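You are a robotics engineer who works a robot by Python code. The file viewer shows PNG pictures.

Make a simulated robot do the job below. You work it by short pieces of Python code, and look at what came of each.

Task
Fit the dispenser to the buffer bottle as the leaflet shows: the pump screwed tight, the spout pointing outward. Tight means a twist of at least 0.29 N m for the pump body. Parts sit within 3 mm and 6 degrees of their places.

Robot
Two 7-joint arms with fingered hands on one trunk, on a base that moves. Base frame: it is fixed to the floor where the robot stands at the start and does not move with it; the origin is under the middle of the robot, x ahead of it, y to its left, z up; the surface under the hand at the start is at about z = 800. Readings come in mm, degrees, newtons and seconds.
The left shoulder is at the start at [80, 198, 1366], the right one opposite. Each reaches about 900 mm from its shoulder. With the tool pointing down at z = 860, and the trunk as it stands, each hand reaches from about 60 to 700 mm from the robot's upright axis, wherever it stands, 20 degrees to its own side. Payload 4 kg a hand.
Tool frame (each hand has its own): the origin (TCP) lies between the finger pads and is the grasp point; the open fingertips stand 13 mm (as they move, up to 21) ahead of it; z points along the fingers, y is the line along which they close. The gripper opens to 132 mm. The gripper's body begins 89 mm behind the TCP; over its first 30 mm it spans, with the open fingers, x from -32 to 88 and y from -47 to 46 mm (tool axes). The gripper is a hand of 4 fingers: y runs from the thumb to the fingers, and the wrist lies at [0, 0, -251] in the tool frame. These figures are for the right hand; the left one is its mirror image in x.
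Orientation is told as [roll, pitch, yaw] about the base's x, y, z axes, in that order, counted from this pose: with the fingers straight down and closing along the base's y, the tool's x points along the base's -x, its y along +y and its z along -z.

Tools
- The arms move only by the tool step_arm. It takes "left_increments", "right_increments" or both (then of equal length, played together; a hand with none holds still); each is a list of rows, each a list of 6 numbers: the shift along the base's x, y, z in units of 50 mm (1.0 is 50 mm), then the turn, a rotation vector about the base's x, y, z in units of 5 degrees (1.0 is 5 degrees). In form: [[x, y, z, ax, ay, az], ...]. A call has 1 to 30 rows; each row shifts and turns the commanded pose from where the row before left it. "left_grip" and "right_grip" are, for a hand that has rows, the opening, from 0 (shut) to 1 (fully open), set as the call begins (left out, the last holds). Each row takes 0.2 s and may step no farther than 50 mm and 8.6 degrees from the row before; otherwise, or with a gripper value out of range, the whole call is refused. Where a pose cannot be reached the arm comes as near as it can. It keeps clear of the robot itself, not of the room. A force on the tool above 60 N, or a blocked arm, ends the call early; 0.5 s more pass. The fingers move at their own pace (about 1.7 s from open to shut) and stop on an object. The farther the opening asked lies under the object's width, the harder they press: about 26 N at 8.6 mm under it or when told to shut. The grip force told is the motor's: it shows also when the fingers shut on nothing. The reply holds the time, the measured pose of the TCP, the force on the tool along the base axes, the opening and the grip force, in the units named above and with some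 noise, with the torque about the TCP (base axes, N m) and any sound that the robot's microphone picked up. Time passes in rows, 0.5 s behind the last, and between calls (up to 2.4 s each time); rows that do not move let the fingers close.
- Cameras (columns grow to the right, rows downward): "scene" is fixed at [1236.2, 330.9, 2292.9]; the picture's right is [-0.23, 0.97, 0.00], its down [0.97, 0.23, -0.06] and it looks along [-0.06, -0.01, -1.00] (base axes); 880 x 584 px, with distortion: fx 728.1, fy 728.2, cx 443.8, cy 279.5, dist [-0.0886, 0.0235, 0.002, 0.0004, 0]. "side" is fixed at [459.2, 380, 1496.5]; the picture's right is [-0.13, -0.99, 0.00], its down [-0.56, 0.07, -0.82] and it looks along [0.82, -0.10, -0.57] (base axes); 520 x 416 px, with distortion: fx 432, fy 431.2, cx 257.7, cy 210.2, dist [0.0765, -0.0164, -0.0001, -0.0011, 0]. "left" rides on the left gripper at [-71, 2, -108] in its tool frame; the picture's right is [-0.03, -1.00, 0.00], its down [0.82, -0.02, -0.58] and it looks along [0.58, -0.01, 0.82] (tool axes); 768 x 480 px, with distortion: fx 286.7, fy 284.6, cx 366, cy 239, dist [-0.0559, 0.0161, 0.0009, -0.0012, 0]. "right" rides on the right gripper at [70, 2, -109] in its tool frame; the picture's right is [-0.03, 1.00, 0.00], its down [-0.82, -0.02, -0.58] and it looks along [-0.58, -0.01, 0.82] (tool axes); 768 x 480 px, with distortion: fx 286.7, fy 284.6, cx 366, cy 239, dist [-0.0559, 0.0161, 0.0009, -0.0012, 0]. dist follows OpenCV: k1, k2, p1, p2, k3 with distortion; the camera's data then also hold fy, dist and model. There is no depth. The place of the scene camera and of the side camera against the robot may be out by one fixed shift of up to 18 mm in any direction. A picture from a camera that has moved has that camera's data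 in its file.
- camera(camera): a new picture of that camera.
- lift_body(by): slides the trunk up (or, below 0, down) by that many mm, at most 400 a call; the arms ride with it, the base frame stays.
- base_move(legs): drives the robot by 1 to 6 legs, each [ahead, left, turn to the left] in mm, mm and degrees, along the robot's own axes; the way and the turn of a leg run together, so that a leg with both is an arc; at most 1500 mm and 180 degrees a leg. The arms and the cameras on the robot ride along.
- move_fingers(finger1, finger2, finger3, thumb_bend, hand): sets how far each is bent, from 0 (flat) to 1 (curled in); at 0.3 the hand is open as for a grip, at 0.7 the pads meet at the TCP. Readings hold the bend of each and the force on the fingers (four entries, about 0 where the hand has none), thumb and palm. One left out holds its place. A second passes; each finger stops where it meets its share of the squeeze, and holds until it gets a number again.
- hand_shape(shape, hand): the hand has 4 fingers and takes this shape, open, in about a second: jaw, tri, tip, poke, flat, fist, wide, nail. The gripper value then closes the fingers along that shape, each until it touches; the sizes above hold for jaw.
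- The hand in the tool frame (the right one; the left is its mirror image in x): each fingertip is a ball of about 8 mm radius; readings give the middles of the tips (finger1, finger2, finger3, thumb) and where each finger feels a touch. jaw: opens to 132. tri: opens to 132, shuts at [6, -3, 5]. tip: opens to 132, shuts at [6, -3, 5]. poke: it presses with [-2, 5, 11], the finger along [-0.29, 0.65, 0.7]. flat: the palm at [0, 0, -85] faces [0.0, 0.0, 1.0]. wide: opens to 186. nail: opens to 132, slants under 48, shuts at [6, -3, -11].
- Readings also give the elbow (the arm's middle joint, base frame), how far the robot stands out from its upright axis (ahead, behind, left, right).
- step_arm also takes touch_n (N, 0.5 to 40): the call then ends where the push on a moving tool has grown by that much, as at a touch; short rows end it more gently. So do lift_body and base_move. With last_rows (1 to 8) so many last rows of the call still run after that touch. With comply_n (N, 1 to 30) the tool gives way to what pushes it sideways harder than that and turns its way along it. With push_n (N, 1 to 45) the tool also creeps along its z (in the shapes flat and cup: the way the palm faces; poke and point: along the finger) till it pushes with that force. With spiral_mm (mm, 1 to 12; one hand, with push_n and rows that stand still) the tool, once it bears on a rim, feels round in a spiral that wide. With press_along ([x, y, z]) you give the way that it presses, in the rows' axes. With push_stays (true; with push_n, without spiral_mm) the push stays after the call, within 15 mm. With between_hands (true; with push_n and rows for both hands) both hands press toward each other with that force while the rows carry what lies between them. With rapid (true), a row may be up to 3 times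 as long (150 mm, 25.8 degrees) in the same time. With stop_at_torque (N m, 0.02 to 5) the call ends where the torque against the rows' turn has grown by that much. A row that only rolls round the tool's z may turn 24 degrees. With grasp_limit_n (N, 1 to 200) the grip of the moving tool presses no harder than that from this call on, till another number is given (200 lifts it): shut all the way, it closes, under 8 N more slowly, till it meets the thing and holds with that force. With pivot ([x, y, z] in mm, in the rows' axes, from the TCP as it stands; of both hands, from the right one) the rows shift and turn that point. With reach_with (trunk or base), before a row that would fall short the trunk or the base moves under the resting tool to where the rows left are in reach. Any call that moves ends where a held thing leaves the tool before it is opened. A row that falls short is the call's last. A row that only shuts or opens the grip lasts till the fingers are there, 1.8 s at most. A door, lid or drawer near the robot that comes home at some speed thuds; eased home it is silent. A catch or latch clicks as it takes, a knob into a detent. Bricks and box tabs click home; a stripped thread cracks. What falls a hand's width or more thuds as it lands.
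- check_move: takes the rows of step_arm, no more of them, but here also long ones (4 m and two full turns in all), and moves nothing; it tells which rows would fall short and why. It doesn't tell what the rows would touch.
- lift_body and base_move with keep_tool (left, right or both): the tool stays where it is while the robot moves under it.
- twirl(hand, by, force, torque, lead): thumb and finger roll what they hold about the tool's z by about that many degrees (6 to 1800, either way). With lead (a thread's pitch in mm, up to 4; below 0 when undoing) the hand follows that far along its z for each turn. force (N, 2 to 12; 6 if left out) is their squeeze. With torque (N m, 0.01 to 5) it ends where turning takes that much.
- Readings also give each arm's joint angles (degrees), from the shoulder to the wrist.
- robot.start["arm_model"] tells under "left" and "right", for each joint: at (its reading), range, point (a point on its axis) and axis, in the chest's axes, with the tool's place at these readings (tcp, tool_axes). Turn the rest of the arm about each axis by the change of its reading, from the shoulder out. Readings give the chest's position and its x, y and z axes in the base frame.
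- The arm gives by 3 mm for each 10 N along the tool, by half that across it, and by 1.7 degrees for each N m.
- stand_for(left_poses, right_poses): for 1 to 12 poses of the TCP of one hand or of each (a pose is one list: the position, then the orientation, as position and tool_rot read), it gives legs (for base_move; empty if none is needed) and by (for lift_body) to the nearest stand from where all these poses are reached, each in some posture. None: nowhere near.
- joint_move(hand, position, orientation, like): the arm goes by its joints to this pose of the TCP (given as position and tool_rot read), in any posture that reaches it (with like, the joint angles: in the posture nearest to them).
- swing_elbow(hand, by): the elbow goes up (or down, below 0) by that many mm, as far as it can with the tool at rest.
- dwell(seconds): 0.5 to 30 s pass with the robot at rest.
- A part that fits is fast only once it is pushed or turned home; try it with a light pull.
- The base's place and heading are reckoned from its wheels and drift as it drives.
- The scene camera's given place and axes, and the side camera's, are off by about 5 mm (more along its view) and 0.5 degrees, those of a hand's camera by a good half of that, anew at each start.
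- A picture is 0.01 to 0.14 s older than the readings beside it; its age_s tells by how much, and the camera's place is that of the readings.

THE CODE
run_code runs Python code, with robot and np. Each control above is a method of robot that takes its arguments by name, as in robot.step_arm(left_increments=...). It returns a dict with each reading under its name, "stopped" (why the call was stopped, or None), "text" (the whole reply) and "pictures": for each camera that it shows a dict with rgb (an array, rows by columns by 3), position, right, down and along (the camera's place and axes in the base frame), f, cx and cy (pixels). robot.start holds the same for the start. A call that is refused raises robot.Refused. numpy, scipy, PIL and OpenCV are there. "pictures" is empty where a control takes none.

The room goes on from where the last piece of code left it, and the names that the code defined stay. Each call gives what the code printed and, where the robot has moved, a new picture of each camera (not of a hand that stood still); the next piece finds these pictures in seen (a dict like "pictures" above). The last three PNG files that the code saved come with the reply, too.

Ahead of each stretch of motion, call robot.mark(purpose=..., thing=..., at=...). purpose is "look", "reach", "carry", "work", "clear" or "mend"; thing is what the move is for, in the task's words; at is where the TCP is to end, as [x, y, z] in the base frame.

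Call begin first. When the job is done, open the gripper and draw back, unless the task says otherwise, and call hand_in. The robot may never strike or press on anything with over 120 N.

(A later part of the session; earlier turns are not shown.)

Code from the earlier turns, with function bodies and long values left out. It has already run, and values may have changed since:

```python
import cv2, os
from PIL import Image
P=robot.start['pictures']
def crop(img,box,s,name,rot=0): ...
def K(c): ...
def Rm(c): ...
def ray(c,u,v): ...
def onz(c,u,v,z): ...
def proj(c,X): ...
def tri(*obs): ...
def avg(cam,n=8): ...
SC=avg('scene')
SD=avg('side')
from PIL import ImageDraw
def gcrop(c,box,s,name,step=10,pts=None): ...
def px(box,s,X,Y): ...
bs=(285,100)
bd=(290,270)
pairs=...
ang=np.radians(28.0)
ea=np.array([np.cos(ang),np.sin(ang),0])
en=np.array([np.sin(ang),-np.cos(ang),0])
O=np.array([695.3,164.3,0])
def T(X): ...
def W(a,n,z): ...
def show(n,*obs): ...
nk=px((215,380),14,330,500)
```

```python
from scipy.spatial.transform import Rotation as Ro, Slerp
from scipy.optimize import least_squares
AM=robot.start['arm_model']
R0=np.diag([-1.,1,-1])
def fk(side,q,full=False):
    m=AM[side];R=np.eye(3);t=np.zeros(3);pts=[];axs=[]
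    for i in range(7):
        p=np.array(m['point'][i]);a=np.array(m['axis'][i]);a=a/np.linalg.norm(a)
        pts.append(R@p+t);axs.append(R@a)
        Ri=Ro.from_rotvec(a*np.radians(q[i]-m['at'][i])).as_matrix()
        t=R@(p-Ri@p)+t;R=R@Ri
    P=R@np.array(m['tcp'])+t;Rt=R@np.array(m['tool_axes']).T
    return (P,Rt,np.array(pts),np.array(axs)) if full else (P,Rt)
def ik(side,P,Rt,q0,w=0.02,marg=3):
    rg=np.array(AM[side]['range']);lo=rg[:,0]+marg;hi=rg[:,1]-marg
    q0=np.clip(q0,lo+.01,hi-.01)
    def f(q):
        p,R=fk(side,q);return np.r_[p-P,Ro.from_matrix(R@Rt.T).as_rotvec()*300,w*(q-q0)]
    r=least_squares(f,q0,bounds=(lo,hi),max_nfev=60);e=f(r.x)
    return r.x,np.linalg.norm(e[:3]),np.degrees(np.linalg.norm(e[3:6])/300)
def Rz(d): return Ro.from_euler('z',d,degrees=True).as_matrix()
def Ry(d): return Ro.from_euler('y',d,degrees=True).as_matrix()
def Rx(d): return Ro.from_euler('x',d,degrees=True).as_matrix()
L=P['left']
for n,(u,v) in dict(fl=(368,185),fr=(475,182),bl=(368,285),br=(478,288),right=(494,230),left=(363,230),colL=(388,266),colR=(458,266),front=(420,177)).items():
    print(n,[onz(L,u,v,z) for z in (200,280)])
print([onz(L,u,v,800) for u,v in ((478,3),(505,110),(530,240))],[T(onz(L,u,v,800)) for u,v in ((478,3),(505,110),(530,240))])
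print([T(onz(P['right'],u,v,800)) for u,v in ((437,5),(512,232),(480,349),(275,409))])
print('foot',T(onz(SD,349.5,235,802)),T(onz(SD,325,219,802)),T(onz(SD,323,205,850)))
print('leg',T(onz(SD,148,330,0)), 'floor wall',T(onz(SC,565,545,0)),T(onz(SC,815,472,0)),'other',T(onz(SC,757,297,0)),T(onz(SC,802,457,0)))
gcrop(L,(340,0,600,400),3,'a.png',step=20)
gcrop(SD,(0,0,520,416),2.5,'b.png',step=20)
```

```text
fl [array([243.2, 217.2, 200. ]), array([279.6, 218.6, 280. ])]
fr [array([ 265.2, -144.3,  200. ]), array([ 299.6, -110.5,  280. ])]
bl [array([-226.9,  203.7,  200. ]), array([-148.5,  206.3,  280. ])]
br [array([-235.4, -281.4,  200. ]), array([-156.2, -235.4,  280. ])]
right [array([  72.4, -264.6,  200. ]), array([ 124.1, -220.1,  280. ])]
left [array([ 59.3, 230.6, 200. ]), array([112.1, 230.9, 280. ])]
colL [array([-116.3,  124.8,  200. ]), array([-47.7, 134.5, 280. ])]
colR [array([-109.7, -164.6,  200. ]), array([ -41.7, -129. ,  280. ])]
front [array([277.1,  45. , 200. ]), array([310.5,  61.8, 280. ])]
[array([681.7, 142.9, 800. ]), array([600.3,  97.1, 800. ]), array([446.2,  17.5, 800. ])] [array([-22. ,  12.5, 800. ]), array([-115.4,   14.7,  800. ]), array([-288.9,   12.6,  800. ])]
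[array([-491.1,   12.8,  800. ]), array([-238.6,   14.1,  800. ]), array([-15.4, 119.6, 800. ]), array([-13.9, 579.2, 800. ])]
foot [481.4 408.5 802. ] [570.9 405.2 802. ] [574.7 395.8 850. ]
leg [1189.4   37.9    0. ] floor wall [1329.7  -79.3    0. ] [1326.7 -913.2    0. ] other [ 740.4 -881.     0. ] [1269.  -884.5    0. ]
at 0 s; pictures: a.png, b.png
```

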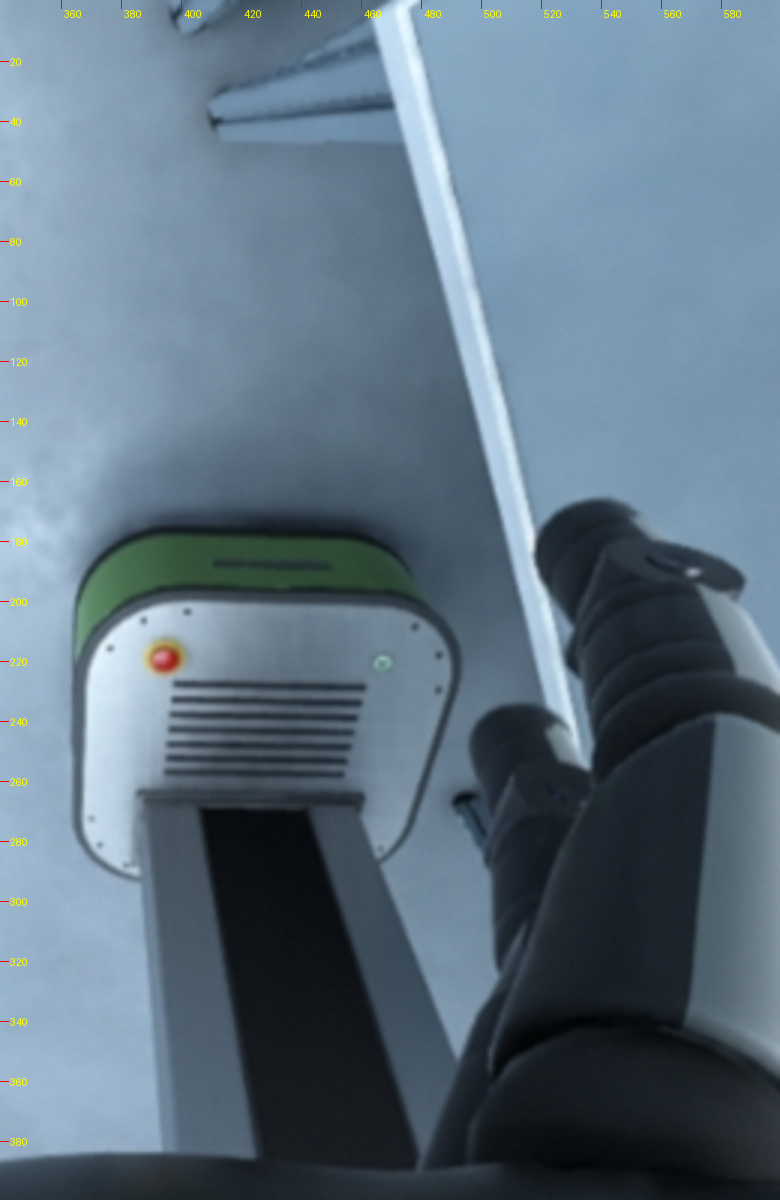

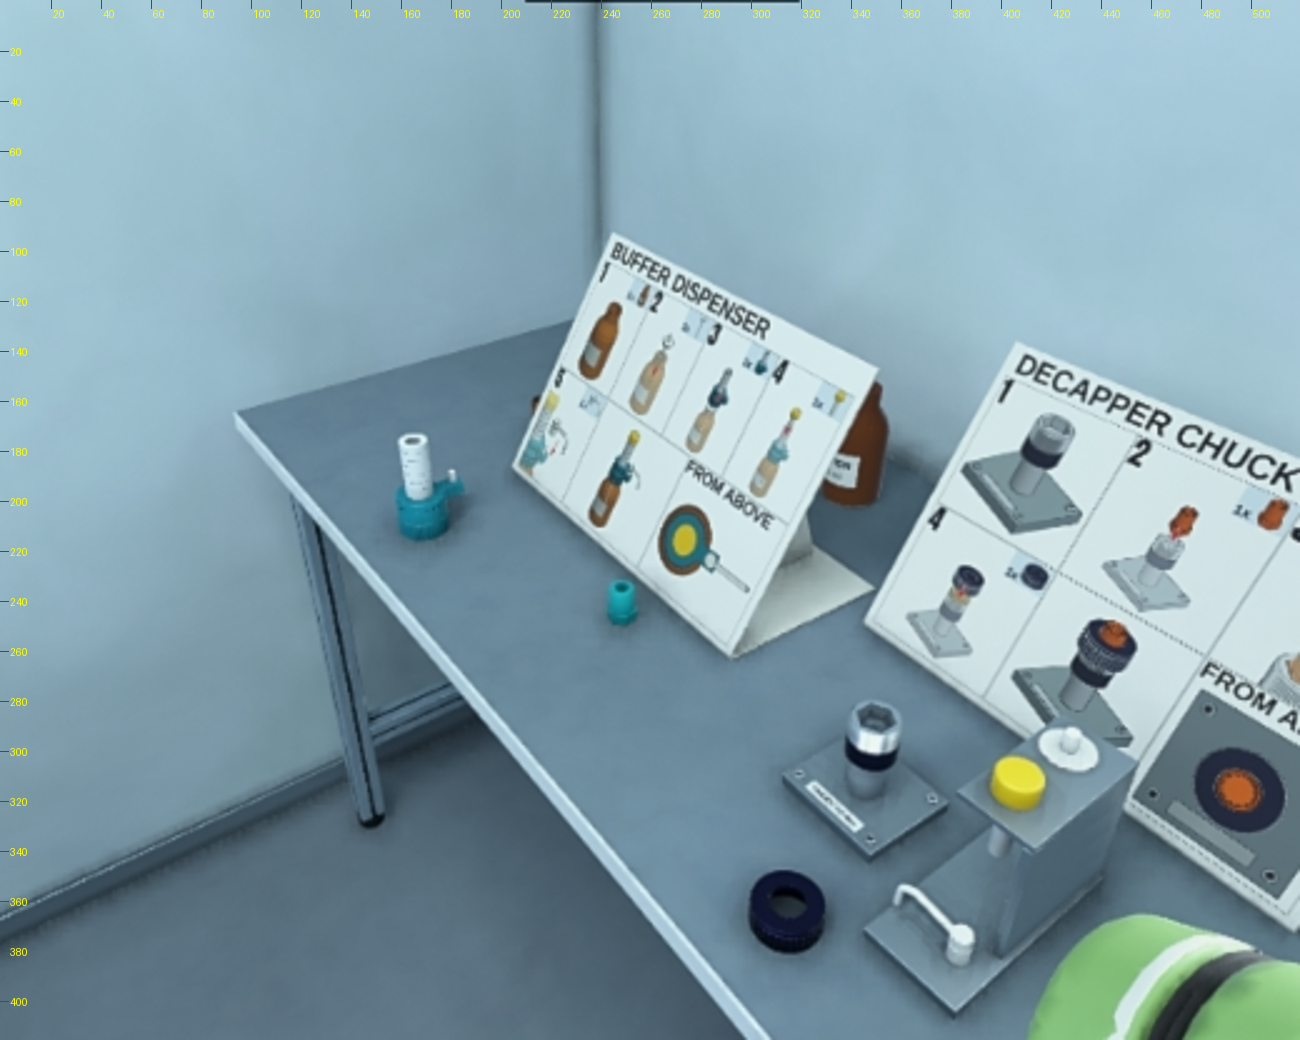

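```python
import time
rng=np.random.default_rng(0)
# planar analysis: for wrist (r,dz) from the shoulder, range of the pitch of axis 5
m=AM['left'];res=[]
def planar(q2,q3,q4):
    pts=np.array(m['point']);sh=pts[1]
    def rz(p): return np.array([np.hypot(p[0]-sh[0],p[1]-sh[1]),p[2]-sh[2]])
    A,B,Wr=rz(pts[2]),rz(pts[3]),rz(pts[5])
    l1=A[0]+1j*A[1];l2=(B-A)[0]+1j*(B-A)[1];l3=(Wr-B)[0]+1j*(Wr-B)[1]
    a=np.radians(q2-15.8);b=a+np.radians(q3-41.18);c=b+np.radians(q4-58.06)
    return l1*np.exp(1j*a)+l2*np.exp(1j*b)+l3*np.exp(1j*c), 25.16+np.degrees(c)
g=np.meshgrid(np.arange(-63,122,1.5),np.arange(-23,93,1.5),np.arange(5,145,1.5),indexing='ij')
w,pit=planar(*g);w=w.ravel();pit=pit.ravel()
print('least forearm pitch (deg above level); tool straight down needs <= ~27')
rs=list(range(150,660,50));print('dz\\r ',*['%4d'%r for r in rs])
for dz in range(100,-650,-50):
    row=[]
    sel=np.abs(w.imag-dz)<6;ww=w[sel];pp=pit[sel]
    for r in rs:
        k=np.abs(ww.real-r)<6
        row.append('%4d'%pp[k].min() if k.any() else '   .')
    print('%5d'%dz,*row)
```

```text
least forearm pitch (deg above level); tool straight down needs <= ~27
dz\r   150  200  250  300  350  400  450  500  550  600  650
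  100   79   75   69   63   57   49   40   31   28   21    .
   50   61   61   60   55   49   43   34   27   24   18    7
    0   52   48   48   46   42   36   28   21   18   13    1
  -50   43   40   37   36   34   28   22   15   13    9    0
 -100   34   31   25   27   25   21   15    9    7    3    .
 -150   25   22   18   16   16   12    6    3    1   -2    .
 -200   15   13    9    7    6    3   -2   -2   -4  -20    .
 -250    6    4    0   -1   -2   -7   -8   -8  -11  -20    .
 -300   -2   -4  -11  -11  -13  -14  -14  -14  -20    .    .
 -350  -13  -16  -22  -22  -23  -20  -20  -23  -31    .    .
 -400  -25  -32  -32  -31  -28  -26  -28  -41    .    .    .
 -450  -46  -44  -40  -37  -35  -34  -47    .    .    .    .
 -500  -52  -49  -44  -43  -43  -53    .    .    .    .    .
 -550  -58  -55  -52  -52  -55    .    .    .    .    .    .
 -600  -65  -74  -67    .    .    .    .    .    .    .    .
at 0 s; pictures: none, as the robot has not moved
```

```python
def tool(az,tilt,roll): return Rz(az)@Ry(-tilt)@Rz(roll)@R0   # az: way the fingers lean, tilt from vertical, roll about own axis
def sim(side,q,wps,a0,n0,zc=1430,verbose=True):
    p,R=fk(side,q)
    for name,(a,n,z),R2 in wps:
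        p2=np.array([n-n0-3,a-a0,z-zc]);sl=Slerp([0,1],Ro.from_matrix([R,R2]));N=8;worst=0
        for s in np.linspace(0,1,N+1)[1:]:
            q,e,er=ik(side,p+(p2-p)*s,sl(s).as_matrix(),q);worst=max(worst,e+er*3)
        p,R=p2,R2;_,_,pts,_=fk(side,q,True)
        if verbose: print('%-10s'%name,q.round(0),'err %.1f'%worst,'elbow',(pts[3]+[n0+3,a0,zc]).round(0),'wrist',(pts[5]+[n0+3,a0,zc]).round(0))
    return q
a0,n0=360,-195;wa,wn=470,120
print('LEFT  (elbow, wrist as n,a,z)')
sim('left',np.array(AM['left']['at']),[
 ('ready',(600,400,1140),tool(5,25,0)),('above',(627,523,1100),tool(5,25,0)),('grasp',(627,523,925),tool(5,25,0)),('lift',(627,500,1220),tool(5,25,0)),
 ('over',(560,310,1220),tool(-5,25,0)),('abovew',(wa,wn,1000),tool(-15,25,0)),('set',(wa,wn,925),tool(-15,25,0)),('up',(wa+30,wn-30,1000),tool(-15,25,0)),
 ('pumpup',(853,79,980),tool(0,0,0)),('pump',(853,79,843),tool(0,0,0)),('pumpw',(wa,wn,1060),tool(0,0,0)),('screw',(wa,wn,980),tool(0,0,0)),('screw',(wa,wn,980),tool(0,0,-140)),('screw',(wa,wn,980),tool(0,0,-270)),
 ('up',(wa,wn,1070),tool(0,0,-180)),('side0',(wa+130,wn-80,980),tool(-50,45,-180)),('side1',(wa+70,wn-60,870),tool(-50,85,-180)),('side',(wa,wn,865),tool(-50,85,-180))],a0,n0)
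print('RIGHT')
sim('right',np.array(AM['right']['at']),[
 ('ready',(163,254,1060),tool(0,0,0)),('tube',(163,254,945),tool(0,0,0)),('lift',(163,254,1075),tool(0,0,0)),('w',(wa,wn,1075),tool(0,0,0)),('in',(wa,wn,950),tool(0,0,0)),
 ('side0',(wa-90,wn-70,1000),tool(50,45,0)),('side1',(wa-70,wn-60,870),tool(50,85,0)),('side',(wa,wn,865),tool(50,85,0))],a0,n0)
sim('right',np.array(AM['right']['at']),[('pl',(160,194,945),tool(0,0,0)),('lift',(160,194,1040),tool(0,0,0)),('w',(wa,wn,1125),tool(0,0,0)),('sp',(142,144,830),tool(0,0,90))],a0,n0)
for z in (1000,1200,1400,1600): print(z,T(onz(SC,66,128,z)),T(onz(SC,50,132,z)))
```

```text
LEFT  (elbow, wrist as n,a,z)
ready      [   5.    6.   43.   86.   55. -141.  145.] err 0.0 elbow [  52.  571. 1180.] wrist [ 294.  591. 1368.]
above      [   6.   33.   21.   63.   38. -113.  126.] err 0.0 elbow [ 131.  585. 1219.] wrist [ 417.  618. 1328.]
grasp      [  6.  35.   4.  52.  23. -78. 110.] err 0.0 elbow [ 114.  583. 1185.] wrist [ 417.  618. 1153.]
lift       [   7.   33.   38.   61.   53. -137.  140.] err 0.0 elbow [ 146.  588. 1269.] wrist [ 394.  618. 1448.]
over       [   2.  -22.   84.   80.   75. -161.  157.] err 0.0 elbow [ -11.  561. 1229.] wrist [ 204.  569. 1448.]
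abovew     [ -24.  -47.   25.  134.   30. -106.  132.] err 0.0 elbow [-252.  620. 1145.] wrist [  17.  497. 1228.]
set        [-24. -44.  16. 126.  22. -88. 125.] err 0.0 elbow [-262.  625. 1143.] wrist [  17.  497. 1153.]
up         [-16. -54.  21. 140.  30. -99. 122.] err 0.0 elbow [-302.  612. 1170.] wrist [ -13.  527. 1228.]
pumpup     [  57.  -16.   42.   89.   65. -154.   98.] err 0.0 elbow [ -80.  609. 1134.] wrist [  79.  853. 1231.]
pump       [  57.   -7.   17.   84.   39. -116.   72.] err 0.0 elbow [ -89.  596. 1105.] wrist [  79.  853. 1094.]
pumpw      [ -19.  -63.   89.   87.   61. -148.  169.] err 9.8 elbow [-155.  572. 1219.] wrist [ 123.  474. 1306.]
screw      [ -20.  -55.   72.   88.   50. -134.  160.] err 3.2 elbow [-165.  576. 1184.] wrist [ 120.  470. 1231.]
screw      [ -20.  -38.   46.  106.   64. -153.   35.] err 0.0 elbow [-154.  572. 1137.] wrist [ 120.  470. 1231.]
screw      [ -20.  -32.   37.  112.   72. -161.  -88.] err 0.0 elbow [-149.  570. 1123.] wrist [ 120.  470. 1231.]
up         [ -20.  -63.   90.   88.   67. -156.   -3.] err 0.0 elbow [-152.  571. 1221.] wrist [ 120.  470. 1321.]
side0      [  77.  -62.   58.   96.  111. -161. -135.] err 0.0 elbow [-141.  437. 1181.] wrist [ -74.  736. 1158.]
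side1      [  86.  -31.   41.   36.  123. -161. -164.] err 0.0 elbow [-116.  535. 1128.] wrist [-101.  732.  892.]
side       [  60.  -16.  -12.   83.  121. -130. -169.] err 22.5 elbow [-162.  475. 1104.] wrist [-46. 673. 899.]
RIGHT
ready      [ -0. -27.  80.  64. 111. 158.  21.] err 0.0 elbow [ -35.  162. 1208.] wrist [ 254.  163. 1311.]
tube       [ -0. -19.  51.  73. 130. 134.  40.] err 0.0 elbow [ -50.  162. 1149.] wrist [ 254.  163. 1196.]
lift       [ -0. -29.  86.  60. 111. 159.  21.] err 0.0 elbow [ -35.  162. 1222.] wrist [ 254.  163. 1326.]
w          [-53. -22.  81.  59. 109. 161.  71.] err 0.0 elbow [ -54.  241. 1218.] wrist [ 120.  470. 1326.]
in         [-53. -14.  49.  72. 129. 135.  92.] err 0.0 elbow [ -63.  229. 1149.] wrist [ 120.  470. 1201.]
side0      [-59. -61.  27. 128. 157.  58.  85.] err 0.0 elbow [-225.  -18. 1190.] wrist [ -64.  244. 1178.]
side1      [-33. -28. -12.  87. 161. -48. 126.] err 28.2 elbow [-247.   76. 1129.] wrist [-79. 185. 896.]
side       [-41. -16. -12.  84. 161. -35. 122.] err 35.8 elbow [-185.  101. 1103.] wrist [-10. 253. 901.]
pl         [  0. -31.  52.  86. 129. 136.  38.] err 0.0 elbow [-108.  162. 1142.] wrist [ 194.  160. 1196.]
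lift       [  0. -42.  78.  79. 113. 156.  23.] err 0.0 elbow [ -97.  162. 1191.] wrist [ 194.  160. 1291.]
w          [-53. -24.  92.  51. 109. 161.  71.] err 19.1 elbow [ -53.  243. 1248.] wrist [ 120.  470. 1364.]
sp         [  5. -45.  62.  65. 150.  98. -34.] err 0.0 elbow [-152.  165. 1162.] wrist [ 144.  142. 1081.]
1000 [  31.9  691.9 1000. ] [  30.8  723.3 1000. ]
1200 [ 113.   601.4 1200. ] [ 112.  628. 1200.]
1400 [ 194.   510.9 1400. ] [ 193.2  532.6 1400. ]
1600 [ 275.1  420.4 1600. ] [ 274.4  437.2 1600. ]
at 0 s; pictures: none, as the robot has not moved
```

```python
def scan(side,pos,a0,n0,zc,roll,azs,tilts,q0):
    for t in tilts:
        row=[]
        for az in azs:
            q=np.array(q0,float);p=np.array([pos[1]-n0-3,pos[0]-a0,pos[2]-zc]);worst=0
            for s in (0,.25,.5,.75,1):
                q,e,er=ik(side,p+np.array([0,0,90*(1-s)]),tool(az,t*s,roll),q,marg=2)
                if s>0: worst=max(worst,e+3*er)
            row.append('%4d %4d %4d %4d|%3d'%(q[0],q[4],q[5],q[6],worst))
        print(t,'  '.join(row))
for zc in (1430,1366):
    print('right zc',zc,'az 50,70,90,105')
    scan('right',(wa,wn,870),a0,n0,zc,0,(50,70,90,105),(55,65,75,85),[-53,-14,49,72,129,135,92])
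    print('left zc',zc,'az -50,-70,-90')
    scan('left',(wa,wn,870),a0,n0,zc,-180,(-50,-70,-90),(55,65,75,85),[-20,-38,46,106,64,-153,-50])
```

```text
right zc 1430 az 50,70,90,105
55  -55  160   24   99|  0   -61  161   25   89| 73   -23   89  -60  169| 83   -15  161  150  -56|163
65  -56  130    9  137|  0   -58  161    0  103| 71   -20  103  -70  169|115    -3  161  161  -81|185
75  -48  161  -13  113| 19   -27  110  -47  169| 74   -17  112  -79  169|147     2  161  161  -95|202
85  -41  161  -34  121| 34   -26  132  -59  152| 74   -14  121  -89  169|154     9  161  161 -118|217
left zc 1430 az -50,-70,-90
55   34   84  -91 -163|  0    32   91 -114 -158|  0    26   99 -134 -153|  0
65   44   96 -102 -169|  0    39  102 -122 -162|  0    30  109 -140 -154|  0
75   53  108 -116 -169| 10    43  112 -129 -164|  0    33  119 -146 -155|  0
85   58  120 -128 -169| 16    44  122 -137 -166|  0    34  127 -152 -158|  0
right zc 1366 az 50,70,90,105
55  -55  161   35   92|  0   -60  161   44   78| 72   -50  161   97   27|129   -17  161  154  -50|130
65  -56  151   17  111|  0   -61  161   15   96| 76   -18  100  -72  169| 94    -9  161  161  -67|156
75  -51  161    0  108| 12   -32  109  -40  169| 72   -21  113  -72  169|127    -5  161  161  -77|182
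85  -46  161  -21  117| 24   -26  120  -53  166| 77   -18  123  -82  169|158     5  161  161 -125|220
left zc 1366 az -50,-70,-90
55   34   85  -98 -152|  0    32   96 -123 -146|  0    26  108 -144 -140|  0
65   44   99 -107 -159|  0    39  108 -129 -149|  0    30  120 -150 -139|  0
75   51  111 -117 -162|  0    43  120 -136 -149|  0    33  131 -157 -138|  0
85   55  123 -126 -163|  0    44  131 -143 -150|  0    34  139 -161 -142|  0
at 0 s; pictures: none, as the robot has not moved
```

```python
a0,n0=590,-185;wa,wn=725,125
def azto(side,a,n): return np.degrees(np.arctan2(a-(a0+(198 if side=='left' else -198)),n-(n0+80)))
ab=azto('left',627,523);print(ab)
for zc in (1400,1430):
  print('LEFT',zc)
  sim('left',np.array(AM['left']['at']),[
 ('ready',(760,330,1140),tool(-10,25,0)),('above',(627,523,1100),tool(ab,25,0)),('grasp',(627,523,925),tool(ab,25,0)),('lift',(627,500,1220),tool(ab,25,0)),
 ('over',(680,310,1220),tool(ab,25,0)),('abovew',(wa,wn,1000),tool(-20,25,0)),('set',(wa,wn,925),tool(-20,25,0)),('up',(wa+30,wn-30,1000),tool(-20,25,-30)),
 ('wait',(wa+270,wn-100,1000),tool(-60,45,-150)),('side1',(wa+90,wn-40,880),tool(-65,80,-180)),('side',(wa,wn,860),tool(-65,80,-180))],a0,n0,zc)
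  print('RIGHT')
  sim('right',np.array(AM['right']['at']),[
 ('ready',(163,254,1060),tool(0,0,0)),('tube',(163,254,945),tool(0,0,0)),('lift',(163,254,1075),tool(0,0,0)),('mid',(450,200,1075),tool(0,0,30)),('w',(wa,wn,1075),tool(0,0,60)),('in',(wa,wn,950),tool(0,0,60)),
 ('pump',(853,79,895),tool(0,0,170)),('pumpup',(853,79,1060),tool(0,0,200)),('w',(wa,wn,1060),tool(0,0,240)),('w',(wa,wn,1015),tool(0,0,120)),('w',(wa,wn,1015),tool(0,0,0)),('w',(wa,wn,1015),tool(0,0,-60)),
 ('pl',(160,194,945),tool(0,0,0)),('lift',(160,194,1040),tool(0,0,0)),('w',(wa,wn,1125),tool(0,0,60)),('sp',(142,144,830),tool(0,0,90))],a0,n0,zc)
```

```text
-14.379199518702087
LEFT 1400
ready      [  -2.  -14.   62.   92.   72. -157.  152.] err 0.0 elbow [   5.  784. 1153.] wrist [ 225.  778. 1368.]
above      [ -14.   35.   23.   61.   39. -117.  129.] err 0.0 elbow [ 146.  723. 1207.] wrist [ 420.  653. 1328.]
grasp      [-14.  35.   7.  53.  24. -83. 114.] err 0.0 elbow [ 122.  729. 1161.] wrist [ 420.  653. 1153.]
lift       [ -15.   37.   39.   57.   53. -139.  144.] err 0.0 elbow [ 160.  717. 1263.] wrist [ 397.  653. 1448.]
over       [ -15.  -22.   92.   72.   71. -161.  162.] err 5.3 elbow [   1.  760. 1222.] wrist [ 207.  707. 1444.]
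abovew     [ -11.  -49.   27.  139.   41. -113.  119.] err 0.0 elbow [-257.  818. 1121.] wrist [  25.  761. 1228.]
set        [-11. -46.  17. 132.  32. -93. 109.] err 0.0 elbow [-274.  822. 1121.] wrist [  25.  761. 1153.]
up         [   2.  -56.   24.  144.   44. -108.   74.] err 0.0 elbow [-300.  779. 1144.] wrist [  -5.  791. 1228.]
wait       [  82.  -35.   92.   29.  103. -161. -122.] err 53.3 elbow [ -95.  849. 1201.] wrist [ -51. 1148. 1144.]
side1      [  72.  -29.   67.   13.  118. -158. -164.] err 44.1 elbow [ -88.  836. 1143.] wrist [ -20. 1039.  924.]
side       [  53.  -34.   44.   46.  116. -135. -169.] err 0.0 elbow [-122.  763. 1102.] wrist [ 20. 949. 904.]
RIGHT
ready      [ 33. -13.  84.  43. 116. 153.  -7.] err 0.0 elbow [   8.  321. 1217.] wrist [ 254.  163. 1311.]
tube       [ 33. -11.  61.  54. 132. 132.   9.] err 0.0 elbow [  -2.  327. 1155.] wrist [ 254.  163. 1196.]
lift       [ 33. -13.  88.  40. 115. 154.  -8.] err 0.0 elbow [   8.  320. 1230.] wrist [ 254.  163. 1326.]
mid        [-11. -48.  92.  76. 109. 161.  -1.] err 21.2 elbow [ -87.  395. 1192.] wrist [ 191.  448. 1312.]
w          [-55. -19.  89.  47. 109. 161.  14.] err 21.2 elbow [ -38.  488. 1218.] wrist [ 125.  725. 1326.]
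in         [-55. -14.  58.  64. 128. 138.  33.] err 0.0 elbow [ -46.  477. 1142.] wrist [ 125.  725. 1201.]
pump       [-68.  10.  46.  36. 143. 113. -49.] err 0.0 elbow [ -34.  569. 1171.] wrist [  79.  853. 1146.]
pumpup     [-68.   8.  76.  24. 128. 138. -94.] err 0.0 elbow [ -32.  573. 1252.] wrist [  79.  853. 1311.]
w          [ -55.  -21.   92.   43.  118.  150. -156.] err 0.0 elbow [ -42.  483. 1223.] wrist [ 125.  725. 1311.]
w          [-55. -13.  63.  66. 109. 161. -46.] err 0.0 elbow [ -38.  488. 1158.] wrist [ 125.  725. 1266.]
w          [-55. -13.  63.  66. 109. 161.  74.] err 0.0 elbow [ -38.  488. 1158.] wrist [ 125.  725. 1266.]
w          [-55. -13.  63.  66. 109. 161. 134.] err 0.0 elbow [ -38.  488. 1158.] wrist [ 125.  725. 1266.]
pl         [ 38. -27.  76.  54. 134. 128.   6.] err 0.0 elbow [ -47.  348. 1167.] wrist [ 194.  160. 1196.]
lift       [ 38. -30.  92.  50. 120. 147.  -8.] err 0.0 elbow [ -39.  342. 1208.] wrist [ 194.  160. 1291.]
w          [-55. -16.  92.  44. 109. 161.  14.] err 46.9 elbow [ -33.  496. 1234.] wrist [ 128.  729. 1355.]
sp         [ 45. -25.  56.  57. 145. 108. -80.] err 26.4 elbow [ -70.  358. 1123.] wrist [ 144.  142. 1081.]
LEFT 1430
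ready      [  -2.  -12.   53.   98.   66. -151.  146.] err 0.0 elbow [  -3.  785. 1163.] wrist [ 225.  778. 1368.]
above      [ -14.   34.   20.   62.   36. -112.  126.] err 0.0 elbow [ 140.  725. 1224.] wrist [ 420.  653. 1328.]
grasp      [-14.  37.   3.  49.  21. -76. 111.] err 0.0 elbow [ 125.  729. 1191.] wrist [ 420.  653. 1153.]
lift       [ -15.   35.   36.   61.   51. -136.  141.] err 0.0 elbow [ 153.  718. 1272.] wrist [ 397.  653. 1448.]
over       [ -15.  -21.   83.   79.   71. -161.  162.] err 0.0 elbow [  -1.  760. 1228.] wrist [ 207.  706. 1448.]
abovew     [ -11.  -47.   21.  137.   37. -105.  115.] err 0.0 elbow [-266.  820. 1150.] wrist [  25.  761. 1228.]
set        [-11. -44.  13. 129.  29. -87. 106.] err 0.0 elbow [-276.  822. 1148.] wrist [  25.  761. 1153.]
up         [   2.  -52.   16.  143.   41. -102.   70.] err 0.0 elbow [-306.  779. 1170.] wrist [  -5.  791. 1228.]
wait       [  83.  -34.   92.   25.  101. -161. -125.] err 24.6 elbow [ -96.  854. 1233.] wrist [ -58. 1150. 1161.]
side1      [  72.  -21.   52.   19.  116. -156. -167.] err 15.5 elbow [ -87.  840. 1147.] wrist [ -20. 1039.  924.]
side       [  53.  -20.   16.   60.  116. -135. -169.] err 0.0 elbow [-122.  763. 1102.] wrist [ 20. 949. 904.]
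RIGHT
ready      [ 33. -13.  77.  49. 119. 149.  -3.] err 0.0 elbow [   5.  322. 1226.] wrist [ 254.  163. 1311.]
tube       [ 33.  -9.  54.  56. 135. 126.  13.] err 0.0 elbow [  -4.  328. 1173.] wrist [ 254.  163. 1196.]
lift       [ 33. -13.  81.  46. 118. 150.  -5.] err 0.0 elbow [   6.  321. 1237.] wrist [ 254.  163. 1326.]
mid        [-11. -47.  91.  72. 110. 159.   1.] err 0.0 elbow [ -84.  396. 1221.] wrist [ 200.  450. 1326.]
w          [-55. -17.  78.  56. 110. 159.  15.] err 0.0 elbow [ -39.  487. 1220.] wrist [ 125.  725. 1326.]
in         [-55. -10.  48.  68. 131. 134.  36.] err 0.0 elbow [ -47.  475. 1154.] wrist [ 125.  725. 1201.]
pump       [-68.  14.  36.  40. 145. 109. -47.] err 0.0 elbow [ -34.  570. 1186.] wrist [  79.  853. 1146.]
pumpup     [-68.   8.  67.  32. 129. 137. -93.] err 0.0 elbow [ -33.  572. 1255.] wrist [  79.  853. 1311.]
w          [ -55.  -23.   92.   40.  127.  139. -148.] err 0.0 elbow [ -46.  477. 1249.] wrist [ 125.  725. 1311.]
w          [-55. -13.  61.  65. 119. 149. -35.] err 0.0 elbow [ -42.  482. 1180.] wrist [ 125.  725. 1266.]
w          [-55.  -7.  47.  77. 109. 161.  74.] err 0.0 elbow [ -38.  488. 1158.] wrist [ 125.  725. 1266.]
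w          [-55.  -7.  47.  77. 109. 161. 134.] err 0.0 elbow [ -38.  488. 1158.] wrist [ 125.  725. 1266.]
pl         [ 38. -21.  59.  64. 134. 129.   6.] err 0.0 elbow [ -47.  348. 1164.] wrist [ 194.  160. 1196.]
lift       [ 38. -26.  80.  59. 120. 147.  -7.] err 0.0 elbow [ -39.  342. 1209.] wrist [ 194.  160. 1291.]
w          [-55. -18.  92.  44. 109. 161.  14.] err 21.8 elbow [ -37.  490. 1259.] wrist [ 126.  726. 1370.]
sp         [ 45. -22.  53.  54. 148. 101. -77.] err 0.9 elbow [ -67.  355. 1148.] wrist [ 144.  142. 1081.]
at 0 s; pictures: none, as the robot has not moved
```

```python
for n,(u,v) in dict(cab1=(130,315),cab2=(60,348),cab3=(5,343),cab4=(280,388)).items(): print(n,T(onz(L,u,v,0)))
# plunger rod length, tube length
def zon(c,u,v,xy):
    o,d=ray(c,u,v);t=((np.array(xy)-o[:2])@d[:2])/(d[:2]@d[:2]);return o+d*t
print('rod end',zon(SD,*px(bd,7,766,488),(927.6,68.5)),'tube end',zon(SC,*px(bs,7,283,385),(959,17)))
ST={}
def upd(r):
    for k,v in r.items():
        if k not in('pictures','text'): ST[k]=v
    return r
upd(robot.start)
def Rof(rpy): return Ro.from_euler('xyz',rpy,degrees=True).as_matrix()@R0
def rpy(R): return Ro.from_matrix(R@R0.T).as_euler('xyz',degrees=True)
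def pose(h): return np.array(ST[h+'_position'],float),Rof(ST[h+'_tool_rot'])
def dense(p0,Ra,wps,blend=40):
    # waypoints -> dense path with rounded corners
    ps=[np.array(p0,float)]+[np.array(w[0],float) for w in wps];Rs=[Ra]
    for w in wps: Rs.append(Rs[-1] if w[1] is None else w[1])
    P_=[];Q_=[]
    for i in range(len(wps)):
        rv=Ro.from_matrix(Rs[i+1]@Rs[i].T).as_rotvec()
        n=int(max(np.linalg.norm(ps[i+1]-ps[i]),np.degrees(np.linalg.norm(rv))*5.8,2))
        for s in np.arange(n)/n:
            P_.append(ps[i]+(ps[i+1]-ps[i])*s);Q_.append((Ro.from_rotvec(rv*s)*Ro.from_matrix(Rs[i])).as_quat())
    P_.append(ps[-1]);Q_.append(Ro.from_matrix(Rs[-1]).as_quat());P_=np.array(P_);Q_=np.array(Q_)
    for i in range(1,len(Q_)):
        if Q_[i]@Q_[i-1]<0: Q_[i]*=-1
    X=np.c_[P_,Q_];Y=X.copy();N=len(X)
    for i in range(N):
        k=min(blend,i,N-1-i);Y[i]=X[i-k:i+k+1].mean(0)
    return Y[:,:3],Ro.from_quat(Y[:,3:])
def rows(h,wps,v=42,w=7.5,n=None,blend=40,start=None):
    p0,Ra=pose(h) if start is None else start
    Pp,Rr=dense(p0,Ra,wps,blend)
    c=np.maximum(np.linalg.norm(np.diff(Pp,axis=0),axis=1)/v,np.degrees((Rr[1:]*Rr[:-1].inv()).magnitude())/w)+1e-9
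    s=np.r_[0,np.cumsum(c)]
    if n is None: n=int(np.ceil(s[-1]+1))
    wt=np.ones(n)
    if n>=3: wt[0]=wt[-1]=.5
    t=np.r_[0,np.cumsum(wt)]/wt.sum()*s[-1];t[-1]=s[-1]
    pp=np.array([np.interp(t,s,Pp[:,k]) for k in range(3)]).T;rr=Slerp(s,Rr)(t)
    return np.c_[np.diff(pp,axis=0)/50,np.degrees((rr[1:]*rr[:-1].inv()).as_rotvec())/5].tolist()
def rep(r,hs=('left','right')):
    upd(r);print('t',r.get('clock'),'stopped:',r['stopped'])
    for h in hs:
        if h+'_position' in r: print(h,r[h+'_position'],r[h+'_tool_rot'],'F',r[h+'_contact_force'],'M',r[h+'_ft_torque'],'gap',r[h+'_finger_gap'],'gf',r[h+'_gripper_force'],'q',r[h+'_joint angles'])
    ex=[l for l in r['text'].split('\n') if not l.startswith(('left_','right_','clock','chest axes','stands out'))]
    print(' | '.join(ex));return r
def both(lw,rw,**k):
    n=max(len(rows('left',lw,**k)),len(rows('right',rw,**k)))
    return rows('left',lw,n=n,**k),rows('right',rw,n=n,**k)
a0,n0=545,-178;wa,wn=735,130
for zc in (1425,):
  ab=azto('left',627,523);print(ab)
  sim('left',np.array(AM['left']['at']),[
 ('ready',(760,330,1140),tool(-10,25,0)),('above',(627,523,1100),tool(ab,25,0)),('grasp',(627,523,925),tool(ab,25,0)),('lift',(627,500,1220),tool(ab,25,0)),
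 ('over',(680,310,1220),tool(ab,25,0)),('abovew',(wa,wn,1000),tool(-20,25,0)),('set',(wa,wn,925),tool(-20,25,0)),('up',(wa+30,wn-30,1000),tool(-20,25,0)),
 ('wait',(1000,60,960),tool(-55,25,0)),('side1',(wa+90,wn-50,890),tool(-55,58,0)),('side',(wa,wn,862),tool(-55,65,0))],a0,n0,zc)
  sim('right',np.array(AM['right']['at']),[
 ('tube',(163,254,945),tool(0,0,0)),('lift',(163,254,1075),tool(0,0,0)),('mid',(450,200,1075),tool(0,0,30)),('w',(wa,wn,1075),tool(0,0,60)),('in',(wa,wn,950),tool(0,0,60)),
 ('pump',(853,79,895),tool(0,0,170)),('w',(wa,wn,1060),tool(0,0,240)),('w',(wa,wn,1015),tool(0,0,120)),
 ('pl',(160,194,945),tool(0,0,0)),('lift',(160,194,1040),tool(0,0,0)),('w',(wa,wn,1112),tool(0,0,60)),('sp',(142,144,830),tool(0,0,90))],a0,n0,zc)
print(robot.stand_for(right_poses=[[*W(160,194,945),0,0,-62],[*W(853,79,895),0,0,-62]],left_poses=[[*W(627,523,925),*rpy(tool(-72,25,0))]])['text'])
```

```text
cab1 [ -568.4 -1946.4     0. ]
cab2 [ -585.  -2702.6     0. ]
cab3 [ -384.4 -2975.3     0. ]
cab4 [-1660.4 -1643.5     0. ]
rod end [927.9  69.  870.9] tube end [959.7  16.4 825.8]
-10.580655821210408
ready      [   6.  -14.   55.   98.   72. -153.  143.] err 0.0 elbow [  -0.  753. 1160.] wrist [ 225.  778. 1368.]
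above      [ -11.   30.   23.   66.   39. -116.  129.] err 0.0 elbow [ 140.  698. 1209.] wrist [ 419.  646. 1328.]
grasp      [-11.  31.   6.  56.  23. -81. 113.] err 0.0 elbow [ 117.  702. 1171.] wrist [ 419.  646. 1153.]
lift       [ -11.   31.   40.   63.   54. -140.  144.] err 0.0 elbow [ 155.  693. 1262.] wrist [ 396.  647. 1448.]
over       [  -8.  -26.   88.   80.   73. -161.  160.] err 0.0 elbow [  -7.  730. 1228.] wrist [ 206.  700. 1448.]
abovew     [  13.  -48.   22.  138.   49. -111.   96.] err 0.0 elbow [-258.  706. 1145.] wrist [  30.  771. 1228.]
set        [ 13. -44.  12. 131.  41. -92.  84.] err 0.0 elbow [-269.  703. 1144.] wrist [  30.  771. 1153.]
up         [  31.  -51.   21.  141.   57. -115.   81.] err 0.0 elbow [-256.  646. 1157.] wrist [   0.  801. 1228.]
wait       [  74.  -26.   61.   68.   93. -161.   40.] err 0.0 elbow [ -83.  793. 1157.] wrist [  -1. 1087. 1188.]
side1      [  78.  -36.   49.   62.  109. -155.   28.] err 0.0 elbow [-102.  719. 1134.] wrist [ -42. 1000. 1023.]
side       [  62.  -36.   35.   67.  101. -128.   13.] err 0.0 elbow [-127.  686. 1121.] wrist [ -1. 922. 968.]
tube       [ 28. -15.  54.  65. 132. 131.  14.] err 0.0 elbow [ -16.  304. 1156.] wrist [ 254.  163. 1196.]
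lift       [ 28. -21.  85.  52. 113. 156.  -4.] err 0.0 elbow [  -3.  298. 1227.] wrist [ 254.  163. 1326.]
mid        [-19. -45.  92.  71. 109. 161.   8.] err 0.5 elbow [ -72.  356. 1218.] wrist [ 200.  450. 1326.]
w          [-60.  -3.  70.  49. 113. 157.  22.] err 0.0 elbow [ -17.  485. 1225.] wrist [ 130.  735. 1326.]
in         [-60.   1.  43.  60. 132. 131.  42.] err 0.0 elbow [ -24.  472. 1162.] wrist [ 130.  735. 1201.]
pump       [-71.  27.  27.  31. 148. 103. -41.] err 0.0 elbow [ -20.  569. 1207.] wrist [  79.  853. 1146.]
w          [ -60.   -8.   86.   29.  129.  136. -141.] err 0.0 elbow [ -23.  474. 1258.] wrist [ 130.  735. 1311.]
w          [-60.  -3.  58.  55. 124. 143. -27.] err 0.0 elbow [ -21.  478. 1193.] wrist [ 130.  735. 1266.]
pl         [ 33. -22.  48.  82. 127. 139.   4.] err 0.0 elbow [ -59.  323. 1135.] wrist [ 194.  160. 1196.]
lift       [ 33. -31.  76.  72. 111. 158. -12.] err 0.0 elbow [ -49.  316. 1187.] wrist [ 194.  160. 1291.]
w          [-60.  -4.  82.  39. 110. 159.  20.] err 11.1 elbow [ -16.  486. 1258.] wrist [ 130.  735. 1363.]
sp         [ 40. -32.  58.  58. 148. 101. -72.] err 0.0 elbow [ -84.  336. 1148.] wrist [ 144.  142. 1081.]
legs: [[1200.0, 525.0, 0.0], [0.0, 0.0, -90.0]]
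by: 0.0
at 0 s; pictures: scene, side
```

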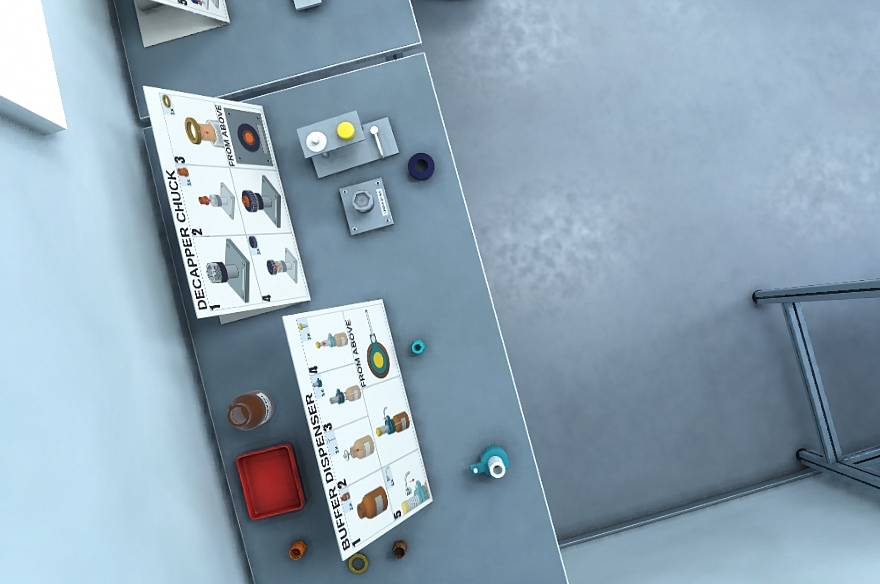

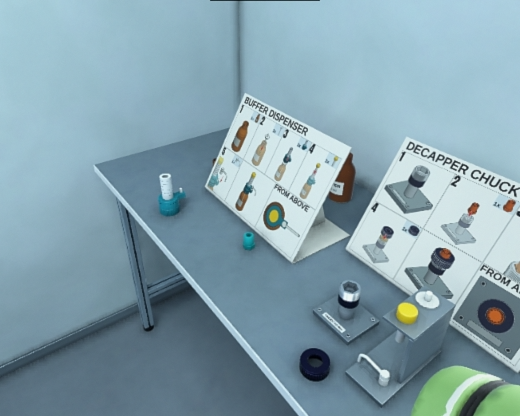

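```python
robot.mark(purpose='reach',thing='buffer bottle',at=W(740,330,1140).round().tolist())
r=rep(robot.lift_body(by=62))
r=rep(robot.step_arm(left_increments=rows('left',[([508,195,1140],tool(-10,25,0))]),left_grip=0.7),('left',))
x,y,hd=ST['robot x, y, heading']
def arcleg(target,heading):
    x,y,hd=ST['robot x, y, heading'];d=Rz(-hd)@(np.array(target)-[x,y,0]);th=np.radians(heading-hd)
    if abs(th)<1e-4: return [d[0],d[1],0.]
    V=np.array([[np.sin(th),-(1-np.cos(th))],[1-np.cos(th),np.sin(th)]])/th
    u=np.linalg.solve(V,d[:2]);return [float(u[0]),float(u[1]),float(heading-hd)]
leg=arcleg(W(545,-310,0),-62);print(leg,W(545,-310,0))
r=rep(robot.base_move(legs=[leg]))
```

```text
t 1.3 stopped: None
left [578.7, 231.6, 1048.5] [0.0, 0.1, 0.0] F [0.0, 0.6, -0.1] M [0.01, 0.01, -0.03] gap 132.0 gf 0.1 q [4.0, 15.4, 42.4, 57.2, 65.2, -154.0, 151.2]
right [363.3, -138.8, 1044.3] [0.0, 0.1, -0.1] F [-0.1, 0.1, 0.9] M [0.0, -0.02, -0.02] gap 132.0 gf 0.1 q [-11.9, -47.1, 80.4, 83.7, 109.6, 159.8, 31.5]
trunk travel left (down, up): [-837.0, 3.0] | robot x, y, heading: [0.6, 2.2, 0.2] | chest position: [2.8, 1.1, 1424.4]
t 3.5 stopped: None
left [506.0, 196.8, 1141.6] [-0.2, -25.2, -9.9] F [0.4, -0.2, 0.1] M [0.03, 0.02, -0.02] gap 90.6 gf 0.0 q [3.1, -23.0, 66.9, 90.4, 60.9, -141.4, 135.1]
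left joints allow a turn about the tool's z of: [320.0, -50.0] | trunk travel left (down, up): [-837.0, 3.0] | robot x, y, heading: [0.6, 2.2, 0.2] | chest position: [2.0, 0.7, 1432.1]
[555.8144386803682, 1179.7229935658095, -62.2] [1031.   693.9    0. ]
t 10.7 stopped: None
left [1443.0, 329.7, 1144.3] [-0.1, -25.1, -73.4] F [-0.9, -0.3, 0.4] M [0.03, 0.01, 0.0] gap 90.6 gf 0.1 q [3.2, -23.1, 67.7, 90.1, 61.4, -141.9, 135.5]
right [1079.8, 308.9, 1046.2] [0.0, 0.1, -63.5] F [0.8, 0.0, -0.3] M [-0.02, 0.01, 0.0] gap 132.0 gf 0.1 q [-11.8, -46.0, 78.3, 84.4, 110.3, 159.0, 32.2]
trunk travel left (down, up): [-842.0, -2.0] | robot x, y, heading: [1038.9, 696.4, -63.5] | chest position: [1042.7, 695.4, 1432.1] | cut short: leg 1
at 11 s; pictures: scene, right, left, side
```

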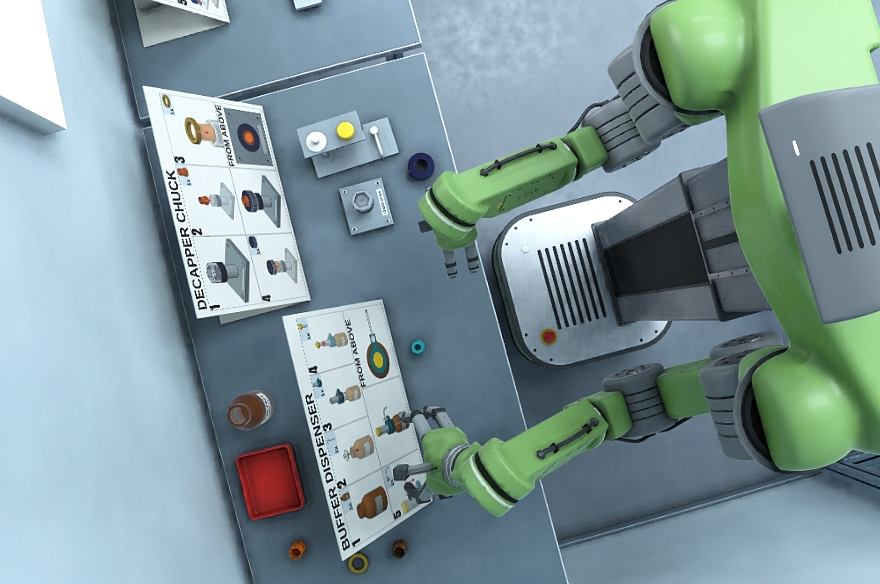

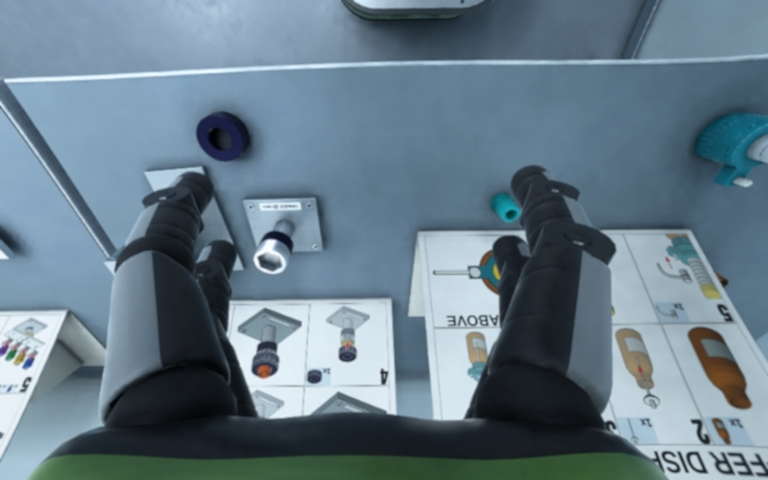

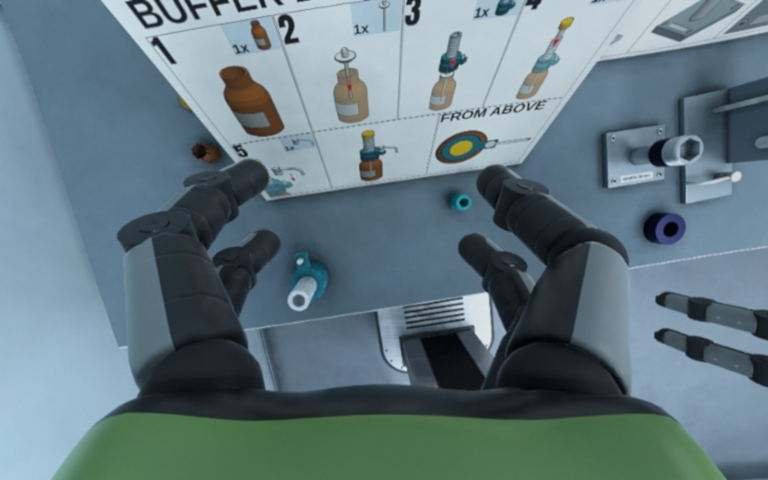

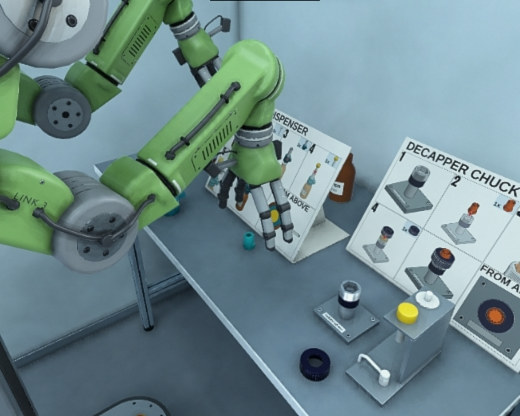

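```python
print(r['text'][-400:])
L1=avg('left',4);R1=avg('right',4)
gcrop(L1,(230,30,560,330),4,'a.png',step=20)
gcrop(L1,(560,60,768,280),5,'b.png',step=20)
gcrop(R1,(120,90,540,330),3.3,'c.png',step=20)
```

```text
17.2, -73.9, 4.3]]
right_joint angles: [-11.8, -46.0, 78.3, 84.4, 110.3, 159.0, 32.2]
right_elbow: [899.0, 537.1, 1195.9]
trunk travel left (down, up): [-842.0, -2.0]
robot x, y, heading: [1038.9, 696.4, -63.5]
stands out: [547.0, 275.0, 277.0, 285.0]
chest position: [1042.7, 695.4, 1432.1]
chest axes: [[0.4469, -0.8946, -0.0017], [0.8946, 0.4469, -0.0005], [0.0012, -0.0013, 1.0]]
cut short: leg 1
at 11 s; pictures: a.png, b.png, c.png
```

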